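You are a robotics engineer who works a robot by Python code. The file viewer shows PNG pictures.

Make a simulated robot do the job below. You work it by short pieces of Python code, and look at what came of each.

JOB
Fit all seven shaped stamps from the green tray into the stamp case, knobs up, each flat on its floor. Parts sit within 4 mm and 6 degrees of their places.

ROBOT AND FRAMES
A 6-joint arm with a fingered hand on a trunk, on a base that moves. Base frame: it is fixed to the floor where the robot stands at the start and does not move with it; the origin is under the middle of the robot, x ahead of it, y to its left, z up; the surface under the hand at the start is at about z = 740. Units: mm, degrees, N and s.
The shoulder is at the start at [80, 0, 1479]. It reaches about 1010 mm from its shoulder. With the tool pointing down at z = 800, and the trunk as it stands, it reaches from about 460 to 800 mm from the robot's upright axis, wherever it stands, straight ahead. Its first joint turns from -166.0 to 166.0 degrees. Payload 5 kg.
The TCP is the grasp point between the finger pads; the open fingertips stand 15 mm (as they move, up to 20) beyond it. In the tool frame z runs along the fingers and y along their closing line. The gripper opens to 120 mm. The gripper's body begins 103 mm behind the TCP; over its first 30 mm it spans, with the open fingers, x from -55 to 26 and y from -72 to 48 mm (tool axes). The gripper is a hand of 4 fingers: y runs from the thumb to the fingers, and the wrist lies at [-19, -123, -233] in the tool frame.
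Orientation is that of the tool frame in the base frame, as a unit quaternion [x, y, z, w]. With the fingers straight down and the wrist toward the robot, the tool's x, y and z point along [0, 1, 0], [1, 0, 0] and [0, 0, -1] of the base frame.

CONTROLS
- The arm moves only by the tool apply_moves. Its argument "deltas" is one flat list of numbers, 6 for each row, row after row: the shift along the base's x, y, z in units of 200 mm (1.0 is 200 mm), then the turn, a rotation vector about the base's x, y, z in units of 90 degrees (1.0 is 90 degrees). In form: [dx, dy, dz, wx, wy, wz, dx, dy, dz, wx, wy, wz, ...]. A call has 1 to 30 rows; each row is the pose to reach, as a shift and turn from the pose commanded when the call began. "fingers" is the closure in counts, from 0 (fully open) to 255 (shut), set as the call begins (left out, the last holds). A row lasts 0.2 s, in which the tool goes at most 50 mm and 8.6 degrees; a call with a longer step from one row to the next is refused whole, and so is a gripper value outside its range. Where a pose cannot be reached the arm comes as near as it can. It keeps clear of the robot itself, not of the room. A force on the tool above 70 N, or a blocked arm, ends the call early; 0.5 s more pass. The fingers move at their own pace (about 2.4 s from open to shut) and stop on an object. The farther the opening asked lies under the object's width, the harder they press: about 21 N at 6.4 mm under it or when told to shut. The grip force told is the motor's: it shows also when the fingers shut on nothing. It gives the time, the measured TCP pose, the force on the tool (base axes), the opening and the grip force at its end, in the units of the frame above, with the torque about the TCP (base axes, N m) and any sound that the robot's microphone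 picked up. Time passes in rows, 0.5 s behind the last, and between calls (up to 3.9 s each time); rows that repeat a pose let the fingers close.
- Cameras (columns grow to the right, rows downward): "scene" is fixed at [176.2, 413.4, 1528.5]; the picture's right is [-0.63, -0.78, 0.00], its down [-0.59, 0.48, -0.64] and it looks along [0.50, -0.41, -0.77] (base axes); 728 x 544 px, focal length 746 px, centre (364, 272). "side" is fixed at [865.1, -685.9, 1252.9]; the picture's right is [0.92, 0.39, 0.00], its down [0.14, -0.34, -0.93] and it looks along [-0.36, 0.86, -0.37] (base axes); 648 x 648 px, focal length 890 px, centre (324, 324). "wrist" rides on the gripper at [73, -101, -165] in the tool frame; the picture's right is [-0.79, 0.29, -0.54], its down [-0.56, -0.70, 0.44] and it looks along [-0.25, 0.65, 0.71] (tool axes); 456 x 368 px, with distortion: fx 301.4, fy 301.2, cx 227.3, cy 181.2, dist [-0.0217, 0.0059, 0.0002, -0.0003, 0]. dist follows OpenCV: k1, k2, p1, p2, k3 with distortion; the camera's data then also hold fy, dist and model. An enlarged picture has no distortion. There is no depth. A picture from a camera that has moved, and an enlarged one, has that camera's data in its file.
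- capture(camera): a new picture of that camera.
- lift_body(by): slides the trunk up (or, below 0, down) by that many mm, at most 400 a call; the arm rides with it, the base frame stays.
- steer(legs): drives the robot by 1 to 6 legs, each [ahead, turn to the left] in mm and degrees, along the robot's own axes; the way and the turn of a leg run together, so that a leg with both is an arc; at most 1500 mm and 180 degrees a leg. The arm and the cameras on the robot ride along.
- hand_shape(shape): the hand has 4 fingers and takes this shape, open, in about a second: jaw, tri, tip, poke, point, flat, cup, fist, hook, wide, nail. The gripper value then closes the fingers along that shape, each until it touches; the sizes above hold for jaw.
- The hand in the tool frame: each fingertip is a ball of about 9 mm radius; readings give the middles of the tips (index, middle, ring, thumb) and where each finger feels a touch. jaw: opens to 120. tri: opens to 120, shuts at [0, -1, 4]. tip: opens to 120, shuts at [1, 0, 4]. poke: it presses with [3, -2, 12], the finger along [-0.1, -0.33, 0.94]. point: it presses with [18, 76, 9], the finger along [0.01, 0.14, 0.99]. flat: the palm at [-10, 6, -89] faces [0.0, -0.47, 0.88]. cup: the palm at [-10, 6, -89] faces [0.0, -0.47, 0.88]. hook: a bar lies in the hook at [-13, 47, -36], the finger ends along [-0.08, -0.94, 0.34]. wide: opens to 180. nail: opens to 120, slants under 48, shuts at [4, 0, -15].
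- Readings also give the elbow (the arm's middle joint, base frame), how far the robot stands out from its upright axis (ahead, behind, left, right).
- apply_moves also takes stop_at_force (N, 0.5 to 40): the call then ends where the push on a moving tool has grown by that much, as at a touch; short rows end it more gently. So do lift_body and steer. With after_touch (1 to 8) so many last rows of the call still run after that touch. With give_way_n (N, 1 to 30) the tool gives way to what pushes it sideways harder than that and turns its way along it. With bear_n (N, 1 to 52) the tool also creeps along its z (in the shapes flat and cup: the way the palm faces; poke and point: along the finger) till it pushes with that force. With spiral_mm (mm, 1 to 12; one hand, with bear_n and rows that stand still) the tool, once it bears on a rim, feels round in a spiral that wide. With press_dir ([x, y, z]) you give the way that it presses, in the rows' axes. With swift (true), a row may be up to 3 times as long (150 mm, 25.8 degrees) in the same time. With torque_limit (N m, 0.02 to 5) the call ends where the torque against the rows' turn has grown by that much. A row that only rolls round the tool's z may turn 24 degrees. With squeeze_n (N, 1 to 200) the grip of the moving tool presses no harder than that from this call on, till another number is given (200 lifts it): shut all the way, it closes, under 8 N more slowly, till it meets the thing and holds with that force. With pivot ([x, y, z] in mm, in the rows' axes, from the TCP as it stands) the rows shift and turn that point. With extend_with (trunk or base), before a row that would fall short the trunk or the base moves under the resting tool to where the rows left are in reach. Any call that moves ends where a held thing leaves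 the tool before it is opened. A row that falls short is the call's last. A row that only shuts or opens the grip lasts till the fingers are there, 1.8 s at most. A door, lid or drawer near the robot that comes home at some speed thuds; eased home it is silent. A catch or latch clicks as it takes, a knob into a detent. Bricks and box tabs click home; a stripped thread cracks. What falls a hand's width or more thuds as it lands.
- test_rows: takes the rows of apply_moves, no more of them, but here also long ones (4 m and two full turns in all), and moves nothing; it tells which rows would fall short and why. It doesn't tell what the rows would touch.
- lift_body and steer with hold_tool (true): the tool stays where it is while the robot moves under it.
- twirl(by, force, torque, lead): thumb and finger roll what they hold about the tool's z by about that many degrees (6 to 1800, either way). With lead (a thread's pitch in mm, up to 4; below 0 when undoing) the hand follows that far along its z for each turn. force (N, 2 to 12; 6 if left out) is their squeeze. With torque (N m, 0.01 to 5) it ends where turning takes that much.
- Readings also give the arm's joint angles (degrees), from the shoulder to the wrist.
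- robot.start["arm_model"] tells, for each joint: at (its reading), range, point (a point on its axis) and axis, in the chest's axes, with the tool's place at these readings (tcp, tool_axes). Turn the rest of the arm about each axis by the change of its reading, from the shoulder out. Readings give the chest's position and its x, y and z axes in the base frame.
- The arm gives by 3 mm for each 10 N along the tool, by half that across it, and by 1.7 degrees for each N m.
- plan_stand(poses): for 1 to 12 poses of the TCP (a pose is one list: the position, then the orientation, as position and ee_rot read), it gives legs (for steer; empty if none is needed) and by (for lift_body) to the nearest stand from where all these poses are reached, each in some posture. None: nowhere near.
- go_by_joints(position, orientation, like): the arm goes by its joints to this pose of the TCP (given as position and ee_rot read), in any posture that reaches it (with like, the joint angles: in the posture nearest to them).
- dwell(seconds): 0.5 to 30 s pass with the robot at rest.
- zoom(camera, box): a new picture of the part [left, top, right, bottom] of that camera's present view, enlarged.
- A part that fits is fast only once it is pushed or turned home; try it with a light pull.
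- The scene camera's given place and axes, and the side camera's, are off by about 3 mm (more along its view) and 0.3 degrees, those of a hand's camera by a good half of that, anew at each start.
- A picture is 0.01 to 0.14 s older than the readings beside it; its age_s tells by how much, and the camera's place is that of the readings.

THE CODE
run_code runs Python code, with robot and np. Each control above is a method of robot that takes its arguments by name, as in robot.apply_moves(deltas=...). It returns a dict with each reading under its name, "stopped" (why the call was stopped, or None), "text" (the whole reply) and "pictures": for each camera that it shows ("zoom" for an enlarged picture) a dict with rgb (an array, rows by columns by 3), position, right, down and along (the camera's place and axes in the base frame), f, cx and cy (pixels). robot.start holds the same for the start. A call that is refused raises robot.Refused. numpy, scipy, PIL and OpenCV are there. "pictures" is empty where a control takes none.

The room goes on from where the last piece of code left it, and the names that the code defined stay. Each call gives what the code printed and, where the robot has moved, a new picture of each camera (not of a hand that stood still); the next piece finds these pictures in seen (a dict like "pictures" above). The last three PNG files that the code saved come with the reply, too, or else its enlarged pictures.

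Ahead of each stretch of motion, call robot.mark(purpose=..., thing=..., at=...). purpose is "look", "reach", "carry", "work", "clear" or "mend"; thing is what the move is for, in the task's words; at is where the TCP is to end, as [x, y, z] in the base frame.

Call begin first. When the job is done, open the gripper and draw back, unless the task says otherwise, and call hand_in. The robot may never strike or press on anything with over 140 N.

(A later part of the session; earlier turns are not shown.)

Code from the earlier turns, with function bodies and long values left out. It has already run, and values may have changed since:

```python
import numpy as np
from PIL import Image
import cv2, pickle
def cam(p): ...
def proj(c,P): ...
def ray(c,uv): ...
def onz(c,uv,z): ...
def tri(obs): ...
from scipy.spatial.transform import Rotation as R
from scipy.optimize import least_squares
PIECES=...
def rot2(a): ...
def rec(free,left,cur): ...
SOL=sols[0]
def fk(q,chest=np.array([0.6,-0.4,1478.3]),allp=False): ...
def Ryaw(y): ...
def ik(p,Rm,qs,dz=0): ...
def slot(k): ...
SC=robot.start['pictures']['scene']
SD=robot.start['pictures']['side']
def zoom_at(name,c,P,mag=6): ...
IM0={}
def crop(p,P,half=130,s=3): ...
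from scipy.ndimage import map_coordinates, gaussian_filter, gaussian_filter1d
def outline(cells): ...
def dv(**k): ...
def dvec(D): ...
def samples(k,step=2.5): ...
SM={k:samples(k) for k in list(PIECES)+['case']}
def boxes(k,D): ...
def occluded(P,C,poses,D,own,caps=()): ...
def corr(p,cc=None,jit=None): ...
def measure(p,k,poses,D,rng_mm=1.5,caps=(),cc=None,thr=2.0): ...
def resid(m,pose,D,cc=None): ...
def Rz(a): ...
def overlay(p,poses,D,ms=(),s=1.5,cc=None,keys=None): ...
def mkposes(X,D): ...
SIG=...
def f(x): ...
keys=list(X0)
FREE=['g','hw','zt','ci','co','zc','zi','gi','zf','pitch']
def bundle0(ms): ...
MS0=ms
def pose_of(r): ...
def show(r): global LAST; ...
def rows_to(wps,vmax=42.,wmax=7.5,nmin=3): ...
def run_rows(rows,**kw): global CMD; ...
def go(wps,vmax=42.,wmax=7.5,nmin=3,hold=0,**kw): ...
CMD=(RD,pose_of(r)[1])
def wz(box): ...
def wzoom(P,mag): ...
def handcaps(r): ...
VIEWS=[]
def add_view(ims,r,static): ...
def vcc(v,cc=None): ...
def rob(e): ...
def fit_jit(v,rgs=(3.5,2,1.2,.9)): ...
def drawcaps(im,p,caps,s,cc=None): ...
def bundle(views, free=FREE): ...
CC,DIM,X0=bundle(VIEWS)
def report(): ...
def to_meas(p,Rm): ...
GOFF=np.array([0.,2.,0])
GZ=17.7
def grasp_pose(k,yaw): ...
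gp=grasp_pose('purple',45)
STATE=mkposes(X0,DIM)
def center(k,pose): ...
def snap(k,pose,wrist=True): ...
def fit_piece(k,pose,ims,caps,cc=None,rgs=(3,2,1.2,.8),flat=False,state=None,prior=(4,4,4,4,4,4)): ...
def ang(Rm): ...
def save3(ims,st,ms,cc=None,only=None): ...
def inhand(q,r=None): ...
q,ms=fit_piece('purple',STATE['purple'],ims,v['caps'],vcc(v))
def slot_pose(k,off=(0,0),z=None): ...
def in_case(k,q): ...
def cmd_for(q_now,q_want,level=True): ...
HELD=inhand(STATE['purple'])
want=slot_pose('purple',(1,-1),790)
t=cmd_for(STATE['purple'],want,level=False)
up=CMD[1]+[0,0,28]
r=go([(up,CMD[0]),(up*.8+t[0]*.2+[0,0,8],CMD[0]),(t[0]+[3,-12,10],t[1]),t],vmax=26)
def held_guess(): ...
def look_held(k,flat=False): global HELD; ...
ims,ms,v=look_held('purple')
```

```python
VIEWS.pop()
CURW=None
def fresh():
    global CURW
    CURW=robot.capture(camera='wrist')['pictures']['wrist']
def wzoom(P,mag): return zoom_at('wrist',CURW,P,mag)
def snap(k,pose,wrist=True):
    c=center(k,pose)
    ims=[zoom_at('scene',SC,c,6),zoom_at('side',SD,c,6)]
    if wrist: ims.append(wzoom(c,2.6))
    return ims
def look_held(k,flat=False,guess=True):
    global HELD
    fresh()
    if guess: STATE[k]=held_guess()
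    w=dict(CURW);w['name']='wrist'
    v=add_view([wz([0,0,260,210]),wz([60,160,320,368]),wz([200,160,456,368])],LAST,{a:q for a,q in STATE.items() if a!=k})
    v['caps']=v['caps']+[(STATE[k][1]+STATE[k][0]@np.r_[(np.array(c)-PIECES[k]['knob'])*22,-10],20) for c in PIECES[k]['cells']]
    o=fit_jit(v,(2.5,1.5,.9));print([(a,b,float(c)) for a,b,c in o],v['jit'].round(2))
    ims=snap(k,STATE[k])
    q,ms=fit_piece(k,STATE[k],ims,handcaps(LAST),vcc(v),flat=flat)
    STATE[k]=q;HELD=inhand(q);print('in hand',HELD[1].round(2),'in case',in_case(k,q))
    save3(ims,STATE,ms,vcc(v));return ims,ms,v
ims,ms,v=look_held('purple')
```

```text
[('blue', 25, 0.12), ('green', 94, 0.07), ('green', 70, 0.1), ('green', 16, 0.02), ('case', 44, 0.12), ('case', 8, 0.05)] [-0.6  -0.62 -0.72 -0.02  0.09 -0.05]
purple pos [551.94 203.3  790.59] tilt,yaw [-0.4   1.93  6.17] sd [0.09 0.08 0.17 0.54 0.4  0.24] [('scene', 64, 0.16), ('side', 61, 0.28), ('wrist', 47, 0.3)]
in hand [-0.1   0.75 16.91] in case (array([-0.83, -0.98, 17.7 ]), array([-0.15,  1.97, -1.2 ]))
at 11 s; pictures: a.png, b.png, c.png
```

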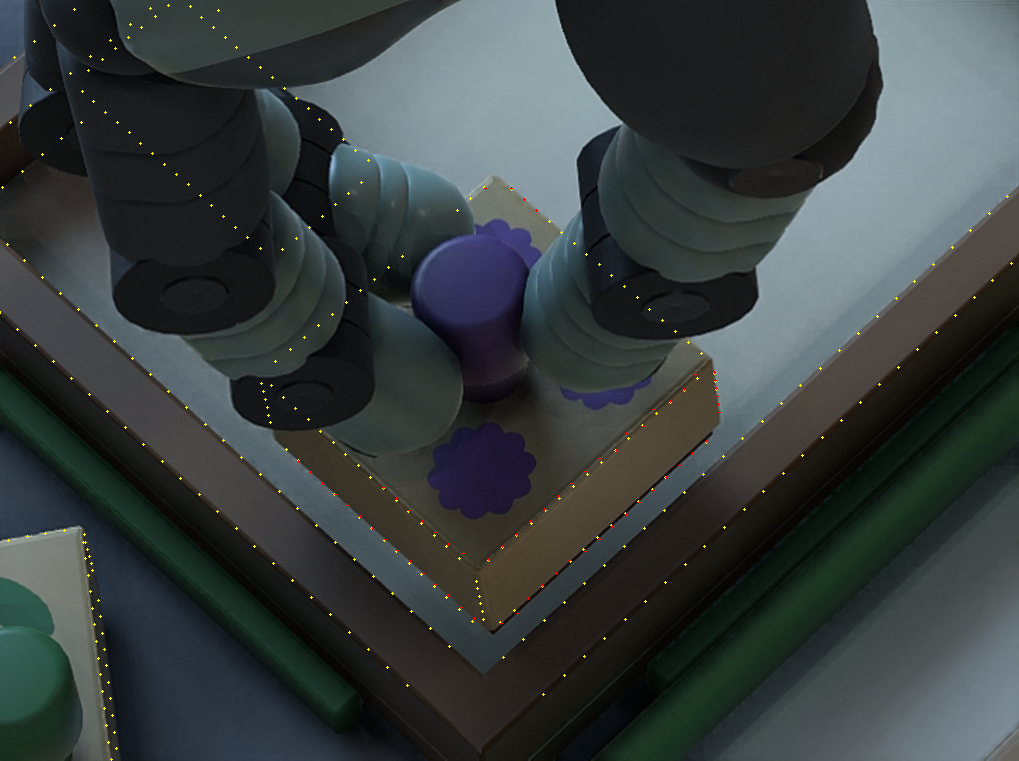

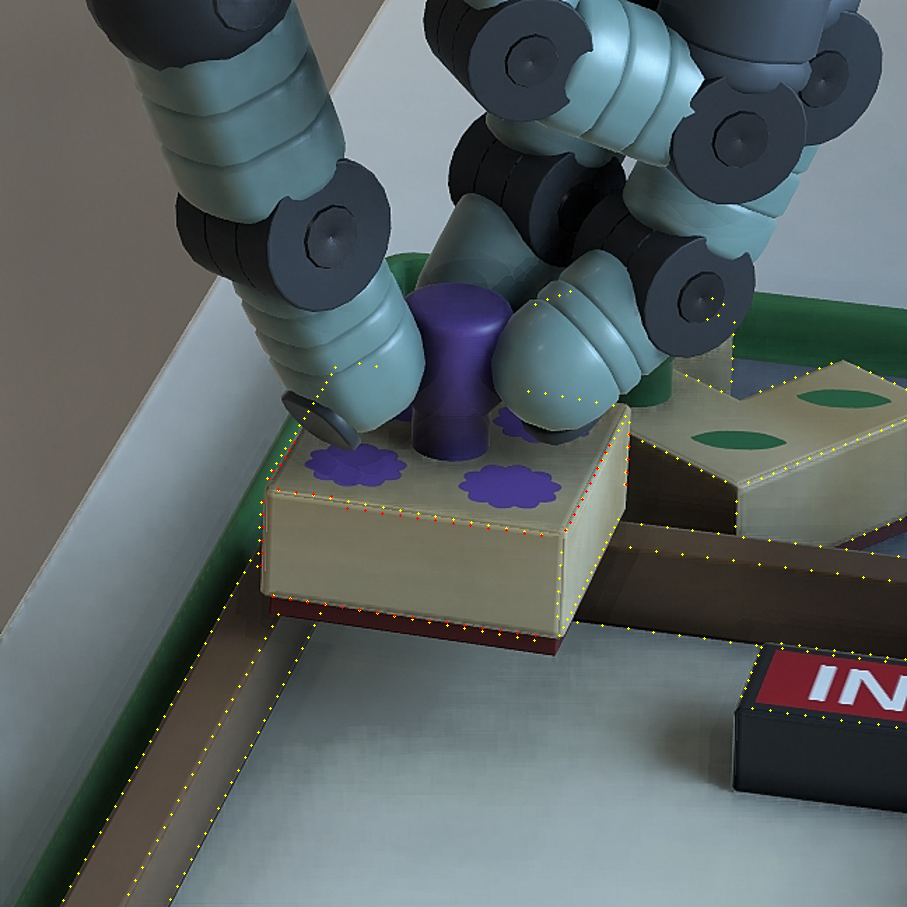

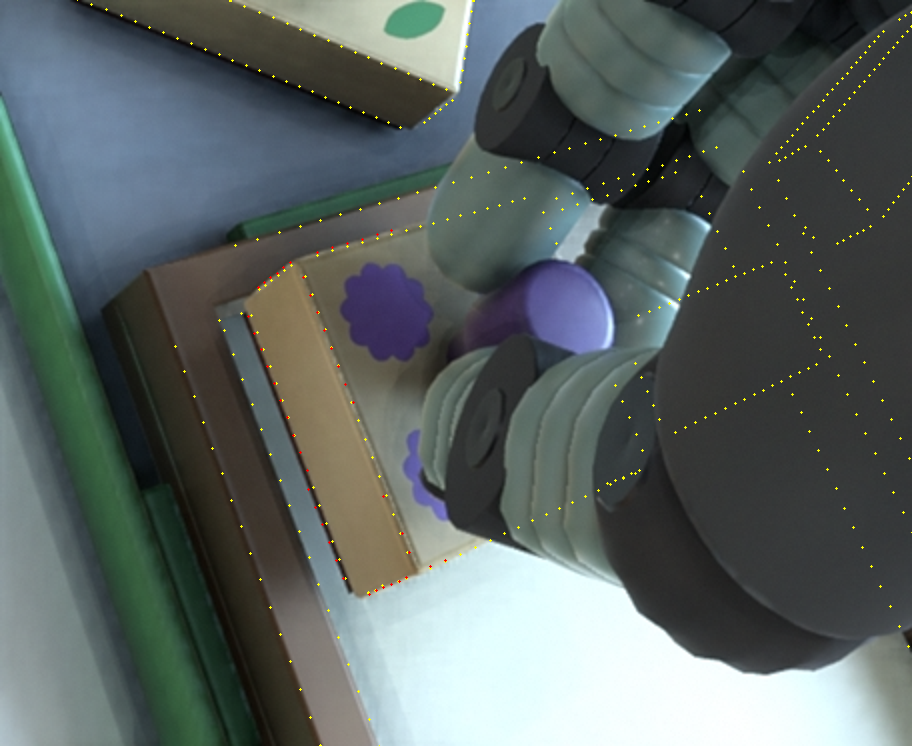

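```python
START=mkposes(X0,DIM)
MOT={};tiles=[]
for k in PIECES:
    p=IM0[k][0];c=corr(p);Rm,t=START[k];res=.1
    cs=(np.array(PIECES[k]['cells'])-PIECES[k]['knob'])*22
    lo=cs.min(0)-11;hi=cs.max(0)+11
    gx,gy=np.meshgrid(np.arange(lo[0],hi[0],res),np.arange(lo[1],hi[1],res))
    P=np.stack([gx,gy,0*gx],-1)@Rm.T+t;uv=proj(c,P)
    g=np.sqrt(p['rgb'].astype(float)+4)*16
    im=np.stack([map_coordinates(g[...,ch],[uv[...,1],uv[...,0]],order=1) for ch in range(3)],-1)
    im=gaussian_filter(im,(1.5,1.5,0))
    out=[];vis=im.copy()
    for cc_ in cs:
        if np.linalg.norm(cc_)<5:continue
        d=np.hypot(gx-cc_[0],gy-cc_[1]);ring=(d>9)&(d<9.6)
        wood=np.median(im[ring],0);mot=np.median(im[d<1.2],0);ax=mot-wood
        s=((im-wood)@ax)/(ax@ax)
        mask=((s>.5)&(d<9.2)).astype(np.uint8)
        cn,_=cv2.findContours(mask,cv2.RETR_EXTERNAL,cv2.CHAIN_APPROX_NONE)
        if not cn:continue
        cn=max(cn,key=len)[:,0].astype(float);cn=gaussian_filter1d(cn,3,axis=0,mode='wrap')
        for i in range(0,len(cn),14):
            a=cn[i]-cn[i-6];b=cn[(i+6)%len(cn)]-cn[i];a/=np.linalg.norm(a)+1e-9;b/=np.linalg.norm(b)+1e-9
            if a@b<.85:continue
            T=(a+b)/np.linalg.norm(a+b);n=np.array([T[1],-T[0]])
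            sv=lambda o:map_coordinates(s,[[cn[i][1]+o*n[1]],[cn[i][0]+o*n[0]]],order=1)[0]
            if sv(4)>sv(-4):n=-n
            if sv(-7)<.7 or sv(7)>.3:continue
            xy=lo+(cn[i]+.5*n)*res
            if np.linalg.norm(xy-cc_)>8.8 or occluded((np.r_[xy,0]@Rm.T+t)[None],c['position'],{k:START[k]},DIM,k)[0]:continue
            out.append((xy,T,n,-ax/np.linalg.norm(ax)));cv2.circle(vis,tuple(cn[i].astype(int)),3,(255,255,0),-1)
    MOT[k]=out;tiles.append(np.pad(vis[::-1],((0,660-vis.shape[0]),(0,660-vis.shape[1]),(0,0)))[::2,::2]);print(k,len(out))
tiles.append(tiles[0]*0)
Image.fromarray(np.clip(np.vstack([np.hstack(tiles[:4]),np.hstack(tiles[4:])]),0,255).astype(np.uint8)).save('a.png')
crop(IM0['pink'][1],np.r_[700,30,750],90,5).save('b.png')
c=corr(IM0['pink'][1]);Rm,t=START['pink'];u0=proj(IM0['pink'][1],np.r_[700,30,750]).round()-90
for ins in (0,.5,1,1.5):
    for z in (-17,-19.5,-20):
        print(ins,z,((proj(c,t+Rm@[32.6-ins,-10.6+ins,z])+.5-u0)*5).round(),end='; ')
```

```text
pink 69
purple 72
orange 45
red 135
black 38
blue 75
green 75
0 -17 [613. 533.]; 0 -19.5 [609. 598.]; 0 -20 [608. 611.]; 0.5 -17 [600. 521.]; 0.5 -19.5 [596. 587.]; 0.5 -20 [595. 600.]; 1 -17 [587. 510.]; 1 -19.5 [582. 575.]; 1 -20 [582. 588.]; 1.5 -17 [574. 499.]; 1.5 -19.5 [569. 564.]; 1.5 -20 [568. 577.];
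at 11 s; pictures: a.png, b.png
```

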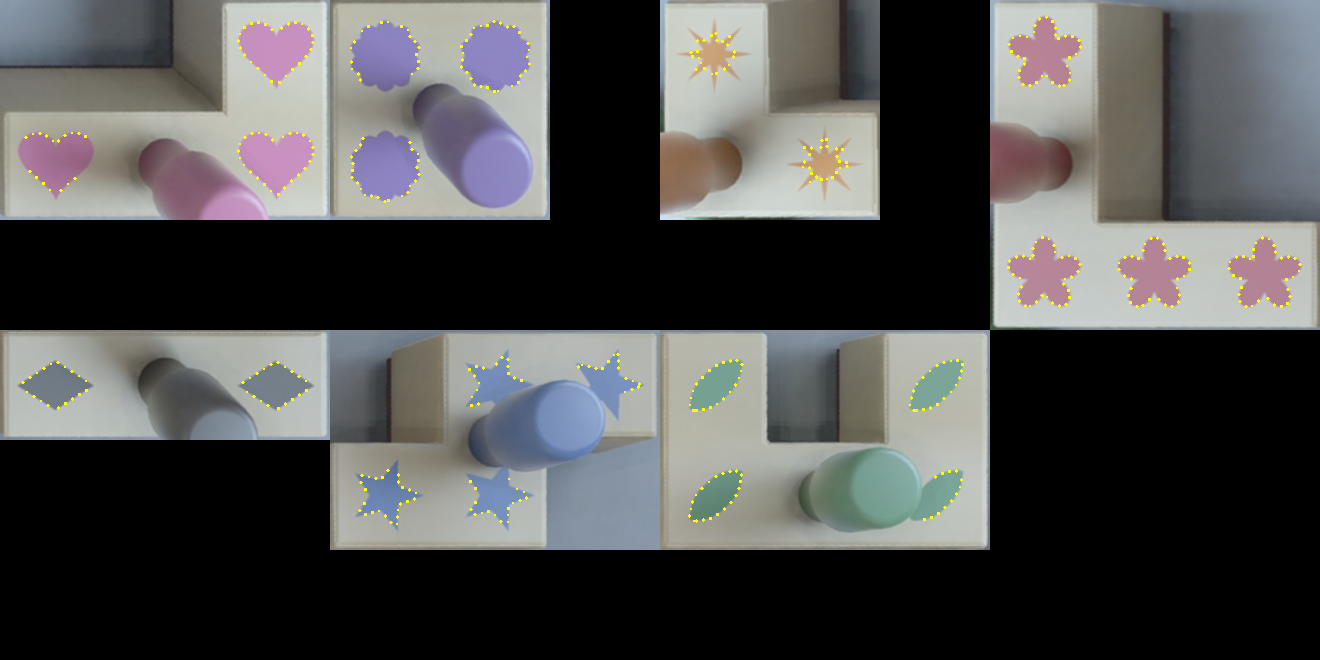

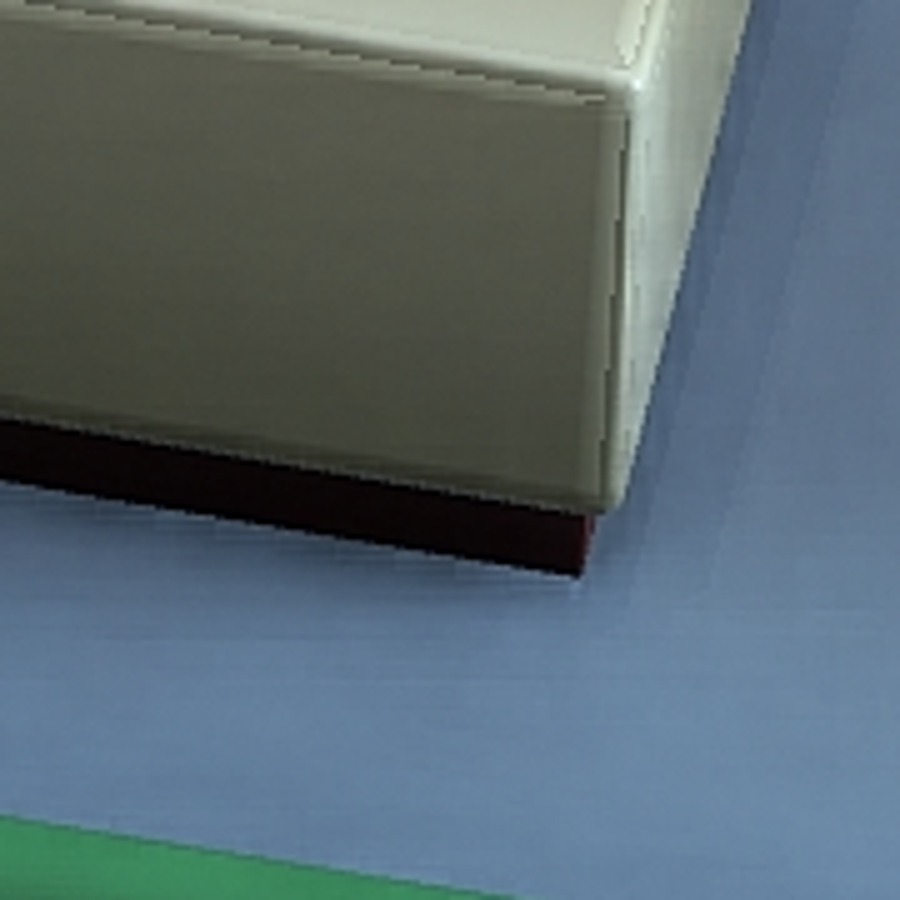

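```python
for k in PIECES:
    s=samples(k);n0=len(s['M']);o=list(MOT[k])
    if k=='purple':
        o+=[(xy+[0,-22],T,n,a) for xy,T,n,a in MOT[k] if xy[0]>0 and xy[1]>0]
    if k=='blue':
        base=[(xy-[-22,-11],T,n,a) for xy,T,n,a in MOT[k] if xy[0]<-11]
        o=[(xy+c_,T,n,a) for xy,T,n,a in base for c_ in ([-22,-11],[0,-11],[0,11],[22,11]) if np.linalg.norm(xy+c_)>7]
    s['M']=np.r_[s['M'],[dv(c=np.r_[xy,0]) for xy,T,n,a in o]];s['T']=np.r_[s['T'],[np.r_[T,0] for xy,T,n,a in o]]
    s['N']=np.r_[s['N'],[np.r_[n,0] for xy,T,n,a in o]];s['kind']=np.r_[s['kind'],['mot']*len(o)]
    s['A']=np.r_[np.zeros((n0,3)),[a for xy,T,n,a in o]];SM[k]=s
def measure(p,k,poses,D,rng_mm=1.5,caps=(),cc=None,thr=1.5):
    c=corr(p,cc);Rm,t=poses[k];s=SM[k];kind=s['kind']
    P=(s['M']@dvec(D))@Rm.T+t;T=s['T']@Rm.T;N=s['N']@Rm.T
    v=c['position']-P;dist=np.linalg.norm(v,axis=1);v/=dist[:,None]
    ok=~occluded(P,c['position'],poses,D,k,caps)
    nd=(N*v).sum(1)
    ok&=~(np.isin(kind,['bot','cf'])&(nd<.2))
    ok&=~(np.isin(kind,['top','ci','co','ink'])&(nd>-.03)&(nd<.15))
    ok&=~((kind=='ink')&(nd>0))
    vl=v@Rm;a=vl[:,0]*s['N'][:,0];b=vl[:,1]*s['N'][:,1]
    ok&=~((kind=='ver')&~((a*b<0)&(np.maximum(a,b)>.15)))
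    uv=proj(c,P);tv=proj(c,P+T)-uv;sc=c['f']/((P-c['position'])@c['along']);tl=np.linalg.norm(tv,axis=1);tv/=tl[:,None];nv=np.c_[-tv[:,1],tv[:,0]]
    nn=((proj(c,P+N*.5)-uv)*nv).sum(1)*2
    h,w=p['rgb'].shape[:2]
    mg=rng_mm*sc+6
    ok&=(uv[:,0]>mg)&(uv[:,0]<w-mg)&(uv[:,1]>mg)&(uv[:,1]<h-mg)&(sc>0)
    if 'g' not in p: p['g']=np.sqrt(p['rgb'].astype(float)+4)*16
    res=[]
    for i in np.where(ok)[0]:
        mot=kind[i]=='mot';near=kind[i]=='top' and nd[i]>0
        n=int(np.ceil(rng_mm*sc[i]))+4;o=np.arange(-n,n+.1,.5);al=np.linspace(-1,1,7)*min((.3 if mot else 1.1)*tl[i],6)
        G=uv[i]+o[:,None,None]*nv[i]+al[None,:,None]*tv[i]
        pr=np.stack([map_coordinates(p['g'][...,ch],[G[...,1],G[...,0]],order=1,mode='nearest').mean(1) for ch in range(3)],1)
        gr=gaussian_filter1d(pr,max(2.,(1.1 if near else .4)*sc[i]),axis=0,order=1)*2
        g=gr@s['A'][i]*np.sign(nn[i]) if mot else np.linalg.norm(gr,axis=1)
        j=8+np.argmax(g[8:-8])
        if j<=8 or j>=len(g)-9 or g[j]<(2*thr if mot else thr*1.5):continue
        dl=.5*(g[j-1]-g[j+1])/(g[j-1]-2*g[j]+g[j+1]-1e-9)
        wt=.4 if near else (.7 if kind[i] in('ci','co') and nd[i]>0 else 1.)
        res.append((i,uv[i]+(o[j]+dl*.5)*nv[i],nv[i],sc[i],wt))
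    if not res:return None
    return dict(p=p,k=k,i=np.array([r[0] for r in res]),uv=np.array([r[1] for r in res]),n=np.array([r[2] for r in res]),sc=np.array([r[3] for r in res]),w=np.array([r[4] for r in res]))
def fit_joint(k,ims,v,rgs=(2.5,1.5,1.,.7),flat=False):
    st=dict(STATE);pose0=st[k];caps=v['caps']
    def mk(x): return (R.from_rotvec(x[3:6],degrees=True).as_matrix()@pose0[0],pose0[1]+x[:3])
    def cx(x):
        cc=dict(CC);cc['wrist']=CC['wrist']+x[6:];return cc
    sg=np.array([4,4,4,4,4,4,1.5,1.5,1.5,.15,.15,.15])
    if flat: sg[2:5]=.01
    x=np.r_[np.zeros(6),v['jit']]
    for rg in rgs:
        st[k]=mk(x)
        ms=[m for p in ims for m in [measure(p,k,st,DIM,rg,caps,cx(x))] if m and len(m['i'])>3]
        m2=[m for p in v['ims'] for a in st if a!=k for m in [measure(p,a,st,DIM,rg,caps,cx(x))] if m and len(m['i'])>5]
        def f(x):
            q=mk(x);cc=cx(x)
            return np.concatenate([x/sg]+[rob(resid(m,q,DIM,cc)*m['w']/(.2*rg)) for m in ms]+[.7*rob(resid(m,st[m['k']],DIM,cc)*m['w']/(.25*rg)) for m in m2])
        r=least_squares(f,x);x=r.x
    q=mk(x);sd=np.sqrt(np.diag(np.linalg.inv(r.jac.T@r.jac)));v['jit']=x[6:];v['ms']=m2;v['held']=(k,q,ms)
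    print(k,'pos',q[1].round(2),'tilt,yaw',ang(q[0]).round(2),'sd',sd[:6].round(2),[(m['p']['name'],len(m['i']),float(np.median(np.abs(resid(m,q,DIM,cx(x)))).round(2))) for m in ms])
    print('  jit',x[6:].round(2),[(m['k'],len(m['i']),float(np.median(np.abs(resid(m,st[m['k']],DIM,cx(x)))).round(2))) for m in m2])
    return q,ms
v['caps']=handcaps(LAST)
q,ms=fit_joint('purple',ims,v);print(in_case('purple',q))
q2,_=fit_piece('purple',q,ims[:2],v['caps'],rgs=(1.2,.7));print(in_case('purple',q2))
STATE['purple']=q
save3(ims,STATE,ms,vcc(v))
```

```text
purple pos [552.09 203.48 790.83] tilt,yaw [-1.46  0.96  7.03] sd [0.05 0.05 0.09 0.3  0.23 0.18] [('scene', 69, 0.07), ('side', 102, 0.11), ('wrist', 60, 0.12)]
  jit [ 0.34  0.42 -0.51  0.14 -0.05 -0.  ] [('blue', 26, 0.11), ('green', 163, 0.15), ('green', 106, 0.19), ('case', 65, 0.22), ('green', 20, 0.3), ('case', 9, 0.03)]
(array([-0.66, -0.82, 17.94]), array([-1.33,  1.14, -0.34]))
purple pos [552.12 203.46 790.8 ] tilt,yaw [-1.57  0.79  7.05] sd [0.06 0.05 0.1  0.34 0.24 0.19] [('scene', 69, 0.07), ('side', 102, 0.12)]
(array([-0.63, -0.84, 17.91]), array([-1.45,  0.98, -0.32]))
at 11 s; pictures: a.png, b.png, c.png
```

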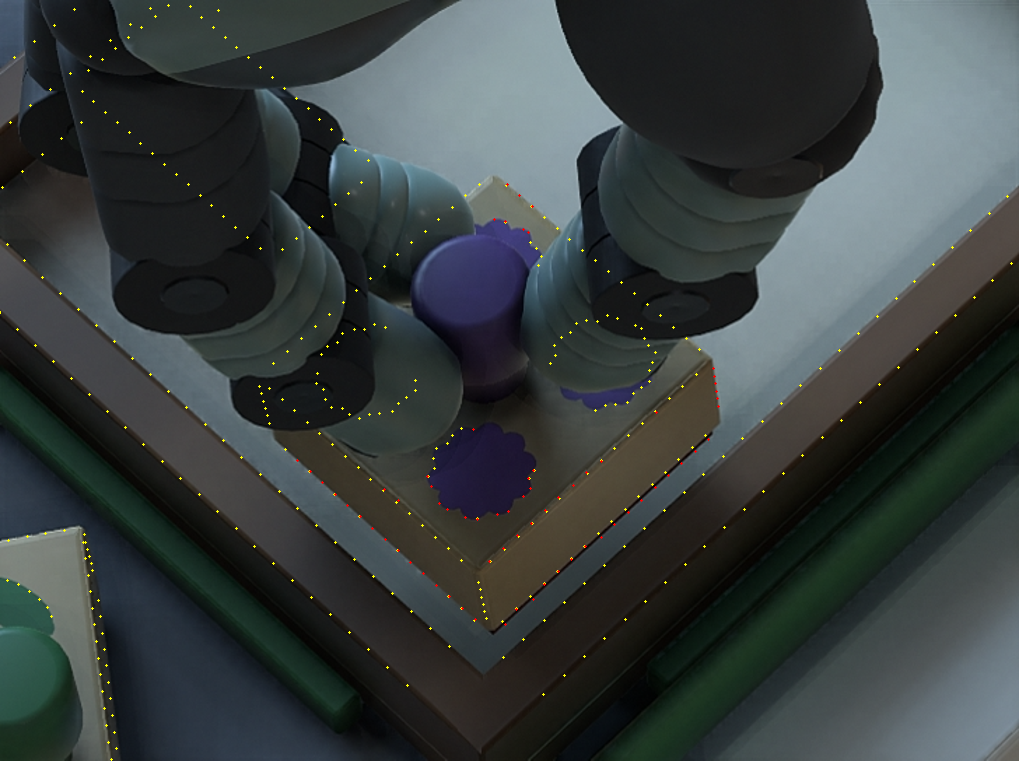

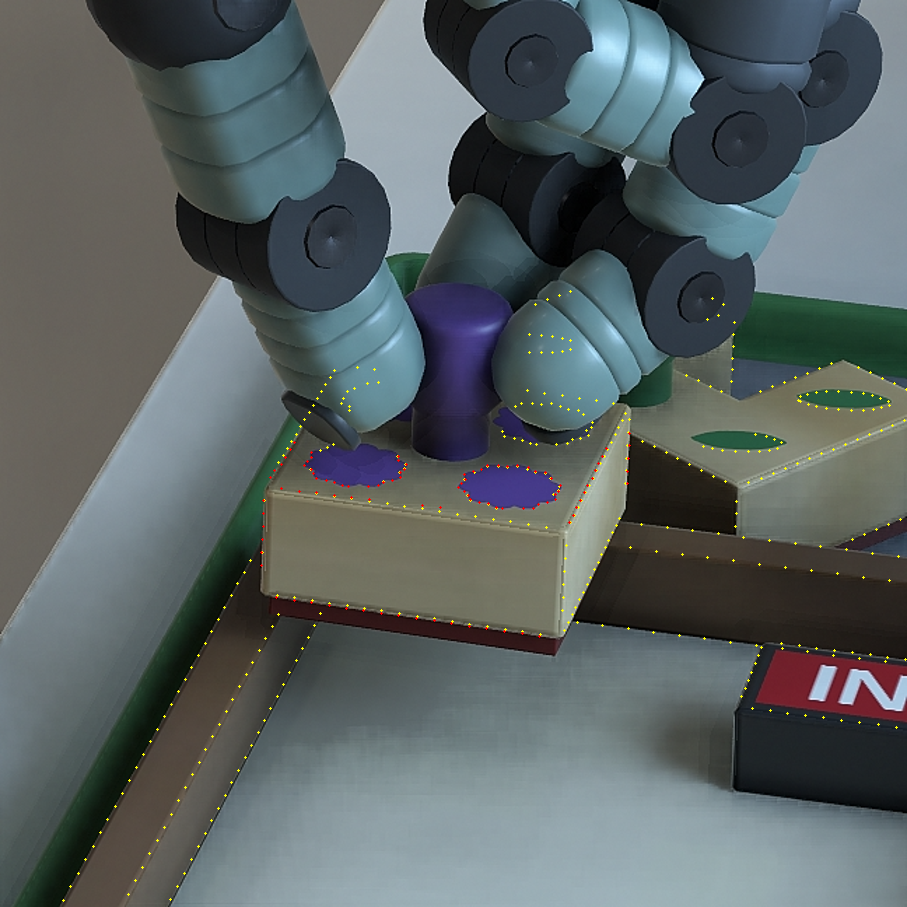

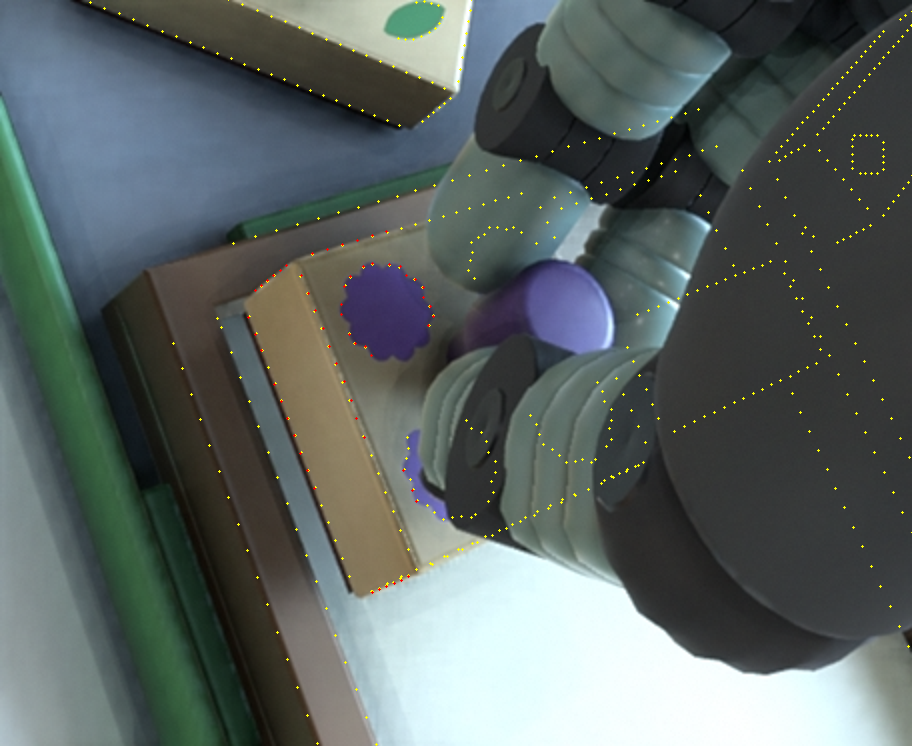

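```python
JS=np.array([.5,.5,.5,.07,.07,.07])
VIEWS[2]['pim']=ims
VIEWS[0]['pim']=None
def bundle2(views,free):
    nf=len(free);o=18+nf;o2=o+3*len(keys);o3=o2+6*len(views)
    hv=[v for v in views if 'held' in v]
    def un(x):
        cc=dict(scene=x[:6],side=x[6:12],wrist=x[12:18]);D=dict(DIM);D.update(zip(free,x[18:o]))
        X={k:x[o+3*i:][:3] for i,k in enumerate(keys)};J=[x[o2+6*i:][:6] for i in range(len(views))]
        Hq=[(R.from_rotvec(x[o3+6*i+3:][:3],degrees=True).as_matrix()@v['held'][1][0],v['held'][1][1]+x[o3+6*i:][:3]) for i,v in enumerate(hv)]
        return cc,D,X,J,Hq
    def f(x):
        cc,D,X,J,Hq=un(x);ps=mkposes(X,D)
        r=[x[:6]/SIG['scene'],x[6:12]/SIG['side'],x[12:18]/SIG['wrist'],[(D['pitch']-22)/.02]]+[j/JS for j in J]
        for m in MS0:r.append(rob(resid(m,ps[m['k']],D,cc)*m['w']/.2)*.6)
        n=0
        for v,j in zip(views,J):
            c2=dict(cc);c2['wrist']=cc['wrist']+j
            for m in v['ms']:
                if m['k'] not in v.get('moved',()): r.append(rob(resid(m,ps[m['k']],D,c2)*m['w']/.25)*.6)
            if 'held' in v:
                for m in v['held'][2]:r.append(rob(resid(m,Hq[n],D,c2)*m['w']/.2)*.6)
                n+=1
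        return np.concatenate(r)
    x=np.r_[CC['scene'],CC['side'],CC['wrist'],[DIM[n] for n in free],np.concatenate([X0[k] for k in keys]),np.concatenate([v['jit'] for v in views]),np.zeros(6*len(hv))]
    r=least_squares(f,x,x_scale='jac',max_nfev=25);cc,D,X,J,Hq=un(r.x)
    for v,j in zip(views,J):v['jit']=j;v['static']={k:q for k,q in mkposes(X,D).items() if k in v['static']}
    for v,q in zip(hv,Hq):v['held']=(v['held'][0],q,v['held'][2])
    return cc,D,X
for it in range(2):
    ps=mkposes(X0,DIM)
    MS0=[m for k in keys for p in IM0[k] for m in [measure(p,k,ps,DIM,.9)] if m]
    for v in VIEWS:
        st=dict(v['static'])
        if 'held' in v: st[v['held'][0]]=v['held'][1]
        v['ms']=[m for k in v['static'] for p in v['ims'] for m in [measure(p,k,st,DIM,1.2,v['caps'],vcc(v))] if m and len(m['i'])>5]
    CC,DIM,X0=bundle2(VIEWS,FREE)
report()
ps=mkposes(X0,DIM)
print([(m['k'],m['p']['name'],float(np.median(np.abs(resid(m,ps[m['k']],DIM))).round(2))) for m in MS0])
for v in VIEWS:print([(m['k'],len(m['i']),float(np.median(np.abs(resid(m,ps[m['k']],DIM,vcc(v)))).round(2))) for m in v['ms']])
STATE=dict(ps);STATE['purple']=v['held'][1];print(in_case('purple',STATE['purple']),inhand(STATE['purple'])[1])
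overlay(v['ims'][0],STATE,DIM,v['ms'],s=2.5,cc=vcc(v)).save('a.png')
overlay(VIEWS[0]['ims'][1],ps,DIM,VIEWS[0]['ms'],s=2.5,cc=vcc(VIEWS[0])).save('b.png')
```

```text
{'scene': array([0.13, 0.48, 1.8 , 0.01, 0.24, 0.17]), 'side': array([ 0.25, -0.62, -5.96,  0.13,  0.06, -0.02]), 'wrist': array([-0.49, -0.4 ,  0.27, -0.1 , -0.06, -0.23])} {'pitch': 21.99, 'g': 0.42, 'hw': 17.16, 'hr': 18.0, 'rk': 8.0, 'zt': 766.81, 'ci': 0.68, 'co': 8.45, 'zc': 765.73, 'zi': 765.94, 'gi': 0.99, 'zf': 752.69}
pink [673.67  38.09   6.48]
purple [592.51  44.33   6.02]
orange [769.59  64.62 139.89]
red [738.69 157.08 157.19]
black [692.57 241.96  27.87]
blue [681.04 310.01 -27.53]
green [555.3  276.92 -27.45]
case [591.09 164.85   7.39]
[array([-0.06,  0.05,  0.41, -0.05, -0.  , -0.03]), array([-0.01, -0.08, -0.48,  0.  ,  0.01, -0.02]), array([ 0.01, -0.02,  0.08,  0.02, -0.02, -0.01])]
[('pink', 'scene', 0.04), ('pink', 'side', 0.04), ('purple', 'scene', 0.05), ('purple', 'side', 0.06), ('orange', 'scene', 0.05), ('orange', 'side', 0.07), ('red', 'scene', 0.02), ('red', 'side', 0.09), ('black', 'scene', 0.08), ('black', 'side', 0.04), ('blue', 'scene', 0.05), ('blue', 'side', 0.06), ('green', 'scene', 0.03), ('green', 'side', 0.12), ('case', 'scene', 0.08), ('case', 'side', 0.15)]
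[('pink', 15, 0.07), ('purple', 119, 0.08), ('red', 132, 0.13), ('red', 14, 0.17), ('black', 86, 0.24), ('black', 75, 0.25), ('blue', 19, 0.56), ('blue', 141, 0.22), ('green', 30, 0.09), ('green', 161, 0.12), ('case', 14, 0.17), ('case', 305, 0.14), ('case', 217, 0.15)]
[('red', 163, 0.12), ('red', 177, 0.12), ('black', 105, 0.22), ('black', 106, 0.19), ('blue', 95, 0.24), ('blue', 149, 0.15), ('green', 28, 0.16), ('case', 303, 0.12), ('case', 129, 0.09)]
[('blue', 27, 0.09), ('green', 167, 0.16), ('green', 105, 0.23), ('green', 18, 0.22), ('case', 64, 0.24), ('case', 9, 0.05)]
(array([-0.67, -0.8 , 17.88]), array([-1.28,  1.03, -0.58])) [-0.21063924  0.91143246 16.92550831]
at 11 s; pictures: a.png, b.png
```

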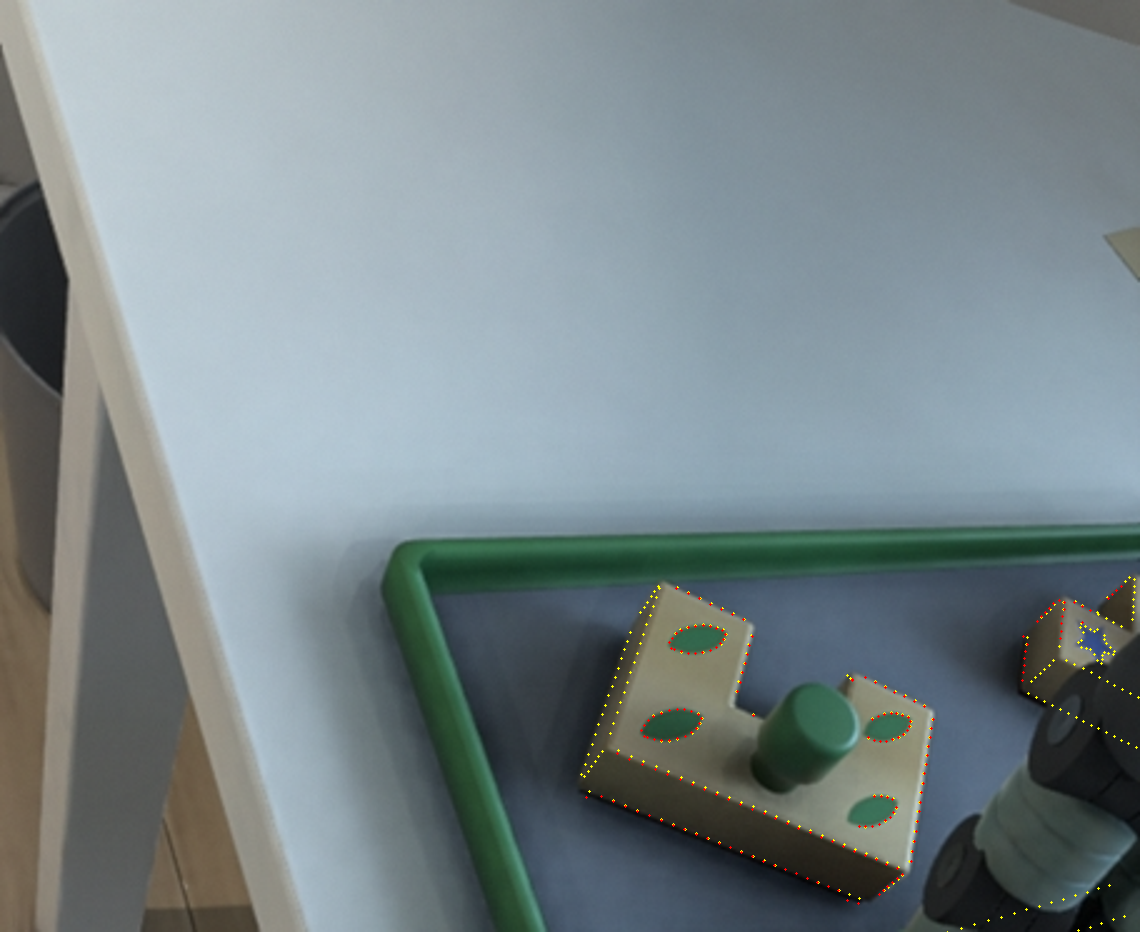

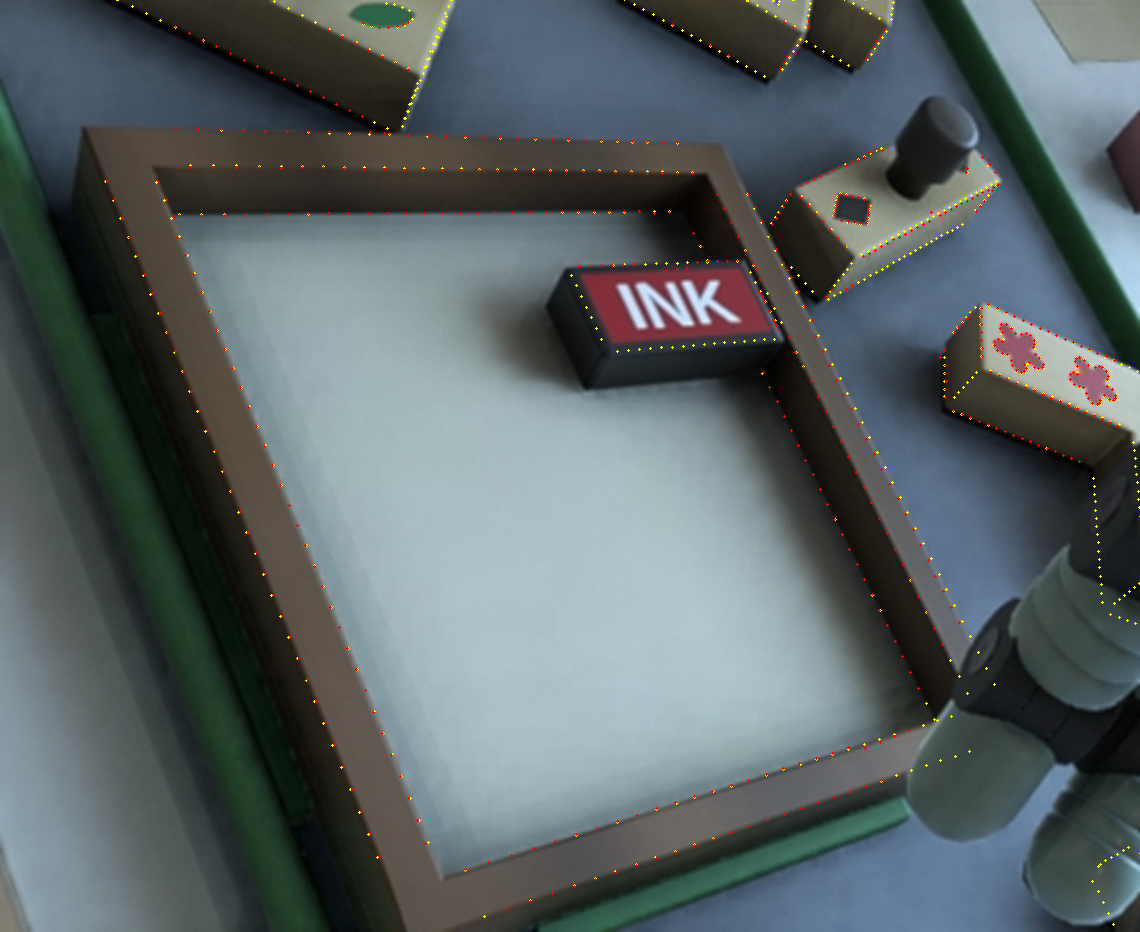

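```python
def look_held(k,flat=False,guess=True):
    global HELD
    fresh()
    if guess: STATE[k]=held_guess()
    v=add_view([wz([20,40,270,240]),wz([60,160,320,368]),wz([200,160,456,368])],LAST,{a:q for a,q in STATE.items() if a!=k})
    ims=snap(k,STATE[k])
    STATE[k],_=fit_piece(k,STATE[k],ims[:2],v['caps'],rgs=(3,2),flat=flat)
    q,ms=fit_joint(k,ims,v,flat=flat)
    STATE[k]=q;HELD=inhand(q);print('in hand',HELD[1].round(2),'in case',in_case(k,q))
    save3(ims,STATE,ms,vcc(v));return ims,ms,v
def rel(t): return np.r_[t[0]-CMD[1],R.from_matrix(t[1]@CMD[0].T).as_rotvec(degrees=True)]
def lower_rows(k,steps):
    """steps: (offset in case axes, height over the floor)"""
    return np.array([rel(cmd_for(STATE[k],slot_pose(k,o,DIM['zf']+20+h))) for o,h in steps])
HELD=inhand(STATE['purple'])
rows=lower_rows('purple',[((.2,-.3),16.5),((.2,-.3),14),((.2,-.3),11.5),((.1,-.2),9),((-.1,0),6.5),((-.3,.3),4),((-.5,.5),2),((-.5,.5),.6),((-.5,.5),-.5)])
print(rows.round(2))
r=run_rows(rows,stop_at_force=4)
ims,ms,v=look_held('purple')
```

```text
[[ 5.600e-01  1.800e-01 -1.420e+00  1.400e+00 -8.500e-01  5.800e-01]
 [ 5.600e-01  1.800e-01 -3.920e+00  1.400e+00 -8.500e-01  5.800e-01]
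 [ 5.600e-01  1.800e-01 -6.420e+00  1.400e+00 -8.500e-01  5.800e-01]
 [ 4.500e-01  2.700e-01 -8.920e+00  1.400e+00 -8.500e-01  5.800e-01]
 [ 2.200e-01  4.400e-01 -1.142e+01  1.400e+00 -8.500e-01  5.800e-01]
 [-1.000e-02  7.100e-01 -1.392e+01  1.400e+00 -8.500e-01  5.800e-01]
 [-2.400e-01  8.900e-01 -1.592e+01  1.400e+00 -8.500e-01  5.800e-01]
 [-2.400e-01  8.900e-01 -1.732e+01  1.400e+00 -8.500e-01  5.800e-01]
 [-2.400e-01  8.900e-01 -1.842e+01  1.400e+00 -8.500e-01  5.800e-01]]
t 13.5 pos [551.9 202.6 789.5] rot [ 1.17 -1.67 49.14] F [-0.9, -2.2, 2.9] M [-0.03, 0.02, 0.02] open 8.4 grip 10.3 stop None
   tips [[11.4, 11.8, 3.9], [-11.3, 12.1, 4.1], [-33.1, -4.4, -78.0], [0.6, -14.3, 3.1]] {'touch': [[5.3, 6.7, 4.0], [-5.7, 7.7, 3.6], None, [-0.8, -6.6, 4.1]], "joints allow a turn about the tool's z of": [140.0, -110.0]}
purple pos [553.33 204.47 772.69] tilt,yaw [-0.02 -0.37  7.2 ] sd [0.15 0.18 0.25 1.09 0.64 0.5 ] [('scene', 49, 0.09), ('side', 97, 0.07)]
purple pos [553.35 204.47 772.72] tilt,yaw [ 0.02 -0.24  7.2 ] sd [0.06 0.06 0.08 0.34 0.22 0.18] [('scene', 38, 0.05), ('side', 93, 0.06), ('wrist', 41, 0.09)]
  jit [0.01 0.22 0.44 0.   0.04 0.08] [('blue', 26, 0.08), ('green', 150, 0.15), ('case', 8, 0.51), ('green', 59, 0.17), ('case', 53, 0.21), ('green', 23, 0.12), ('case', 9, 0.12)]
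in hand [ 0.02  1.79 16.85] in case (array([0.68, 0.15, 0.02]), array([-0.01, -0.24, -0.19]))
at 13 s; pictures: scene, wrist, side, a.png, b.png, c.png
```

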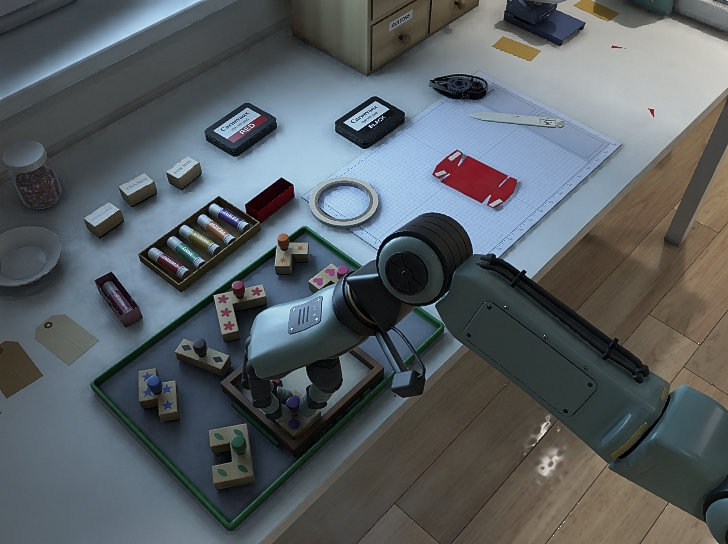

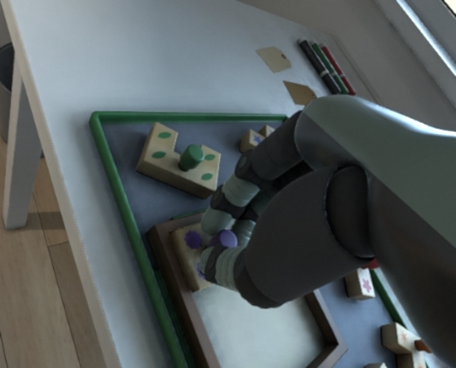

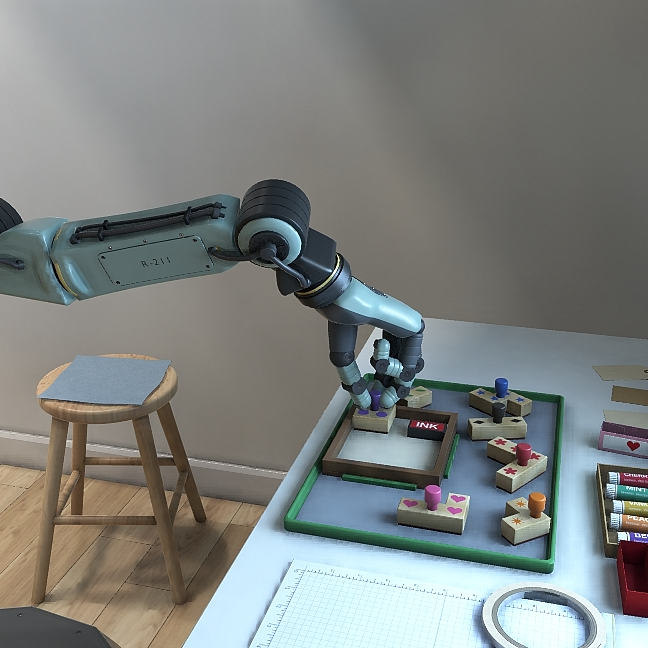

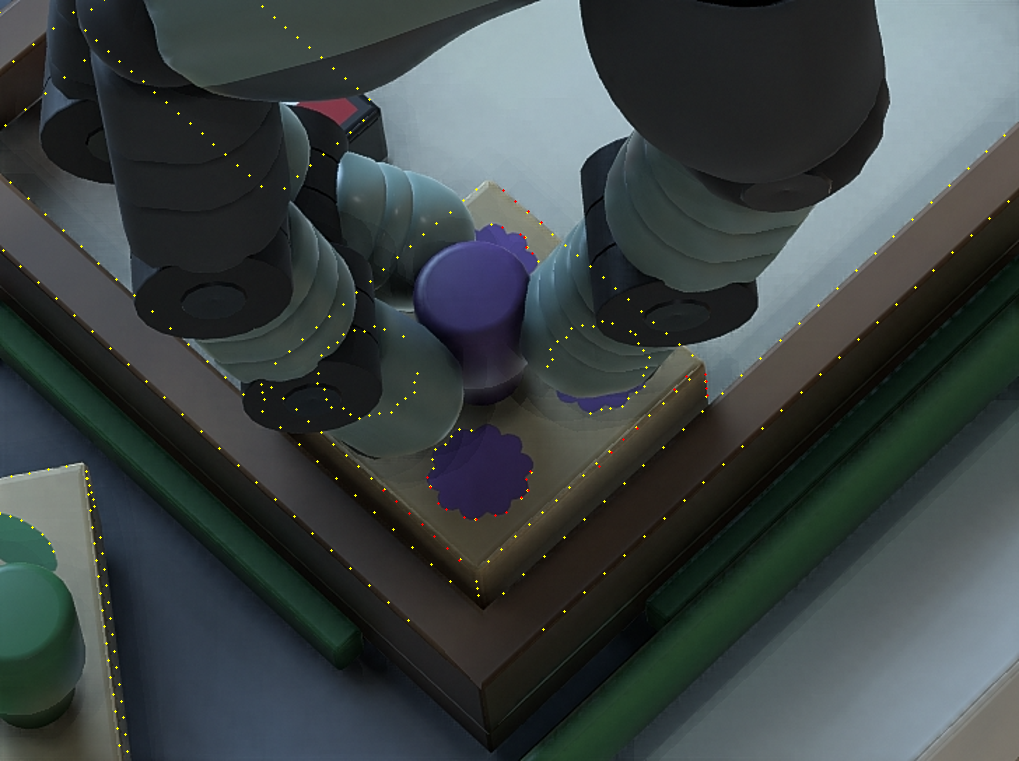

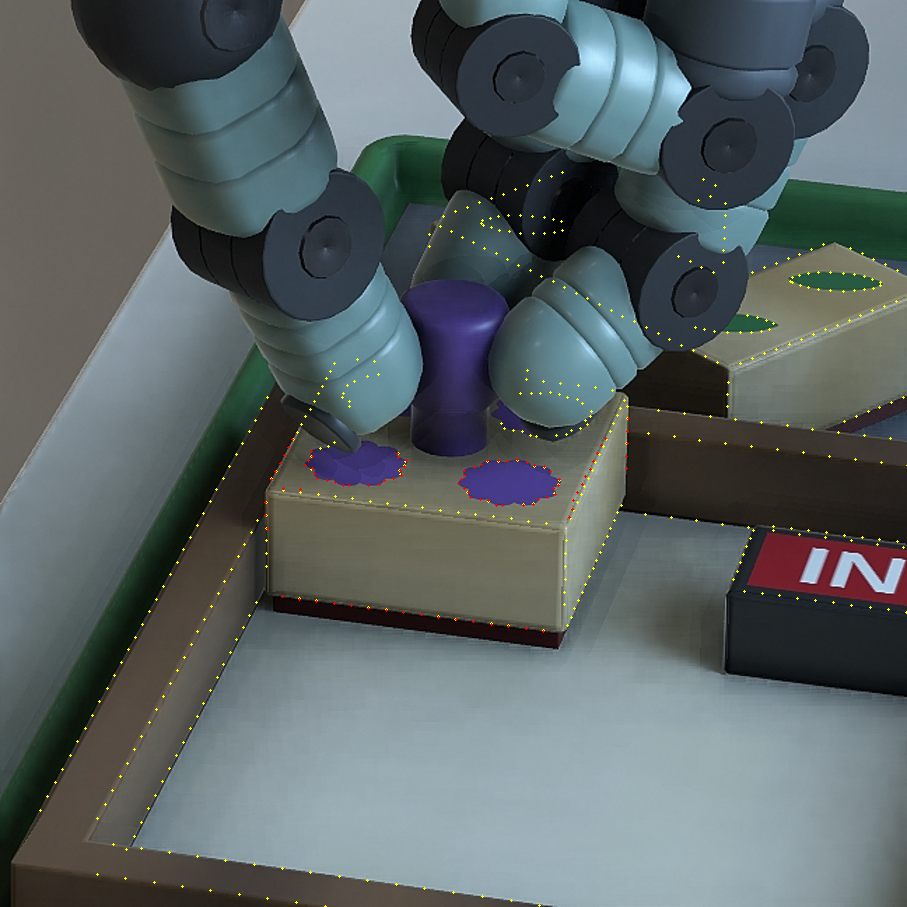

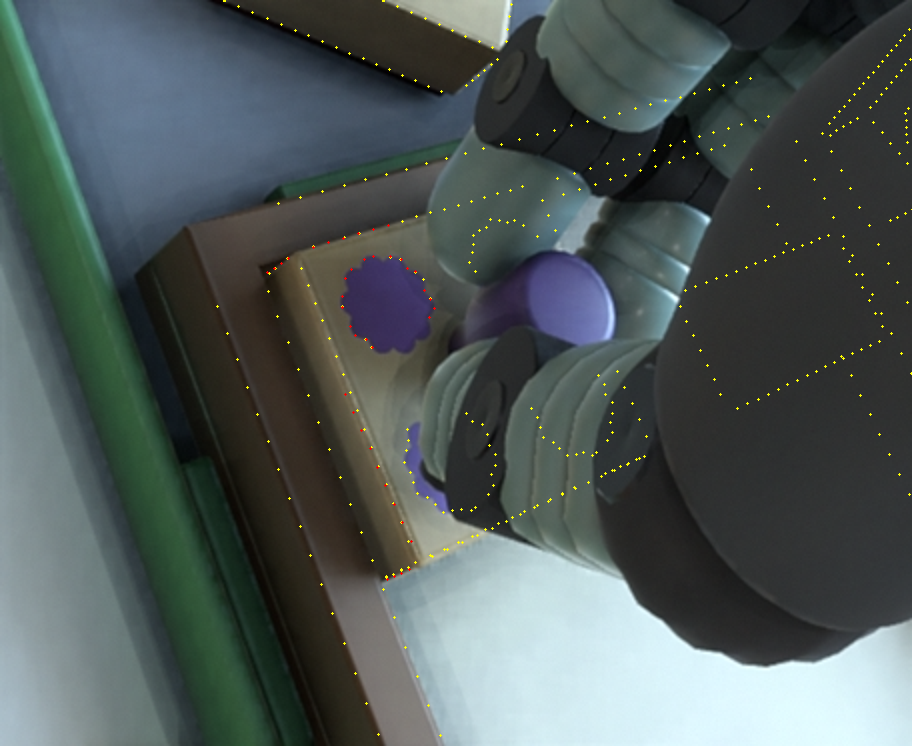

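```python
rows=lower_rows('purple',[((.2,.2),.5),((-.7,.3),.5),((-.7,.3),.4)])
print(rows.round(2))
rows[:,3:]=0
r=run_rows(rows)
ims,ms,v=look_held('purple')
```

```text
[[-0.4  -0.01  0.48 -0.02  0.24  0.19]
 [-1.31 -0.03  0.48 -0.02  0.24  0.19]
 [-1.31 -0.03  0.38 -0.02  0.24  0.19]]
t 14.2 pos [550.6 203.  789.1] rot [ 1.09 -1.75 49.03] F [0.7, 0.0, 2.4] M [-0.03, 0.0, -0.02] open 7.4 grip 9.8 stop None
   tips [[11.4, 11.8, 3.9], [-11.3, 12.1, 4.1], [-32.6, -5.6, -76.3], [0.0, -13.1, 2.9]] {'touch': [[4.3, 6.3, 3.4], [-5.3, 7.9, 4.6], None, [0.3, -6.1, 4.1]], "joints allow a turn about the tool's z of": [140.0, -110.0]}
purple pos [552.7  204.48 772.65] tilt,yaw [-0.31 -0.45  7.57] sd [0.15 0.2  0.26 1.13 0.64 0.51] [('scene', 46, 0.14), ('side', 97, 0.08)]
purple pos [552.73 204.47 772.71] tilt,yaw [-0.11 -0.31  7.59] sd [0.06 0.07 0.08 0.34 0.22 0.18] [('scene', 38, 0.08), ('side', 97, 0.06), ('wrist', 42, 0.07)]
  jit [-0.6  -0.21  0.04  0.01 -0.05  0.02] [('blue', 16, 0.14), ('green', 148, 0.15), ('case', 7, 0.51), ('green', 64, 0.16), ('case', 50, 0.16), ('green', 23, 0.18), ('case', 9, 0.18)]
in hand [-0.72  1.94 16.46] in case (array([0.06, 0.23, 0.01]), array([-0.15, -0.29,  0.2 ]))
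at 14 s; pictures: scene, wrist, side, a.png, b.png, c.png
```

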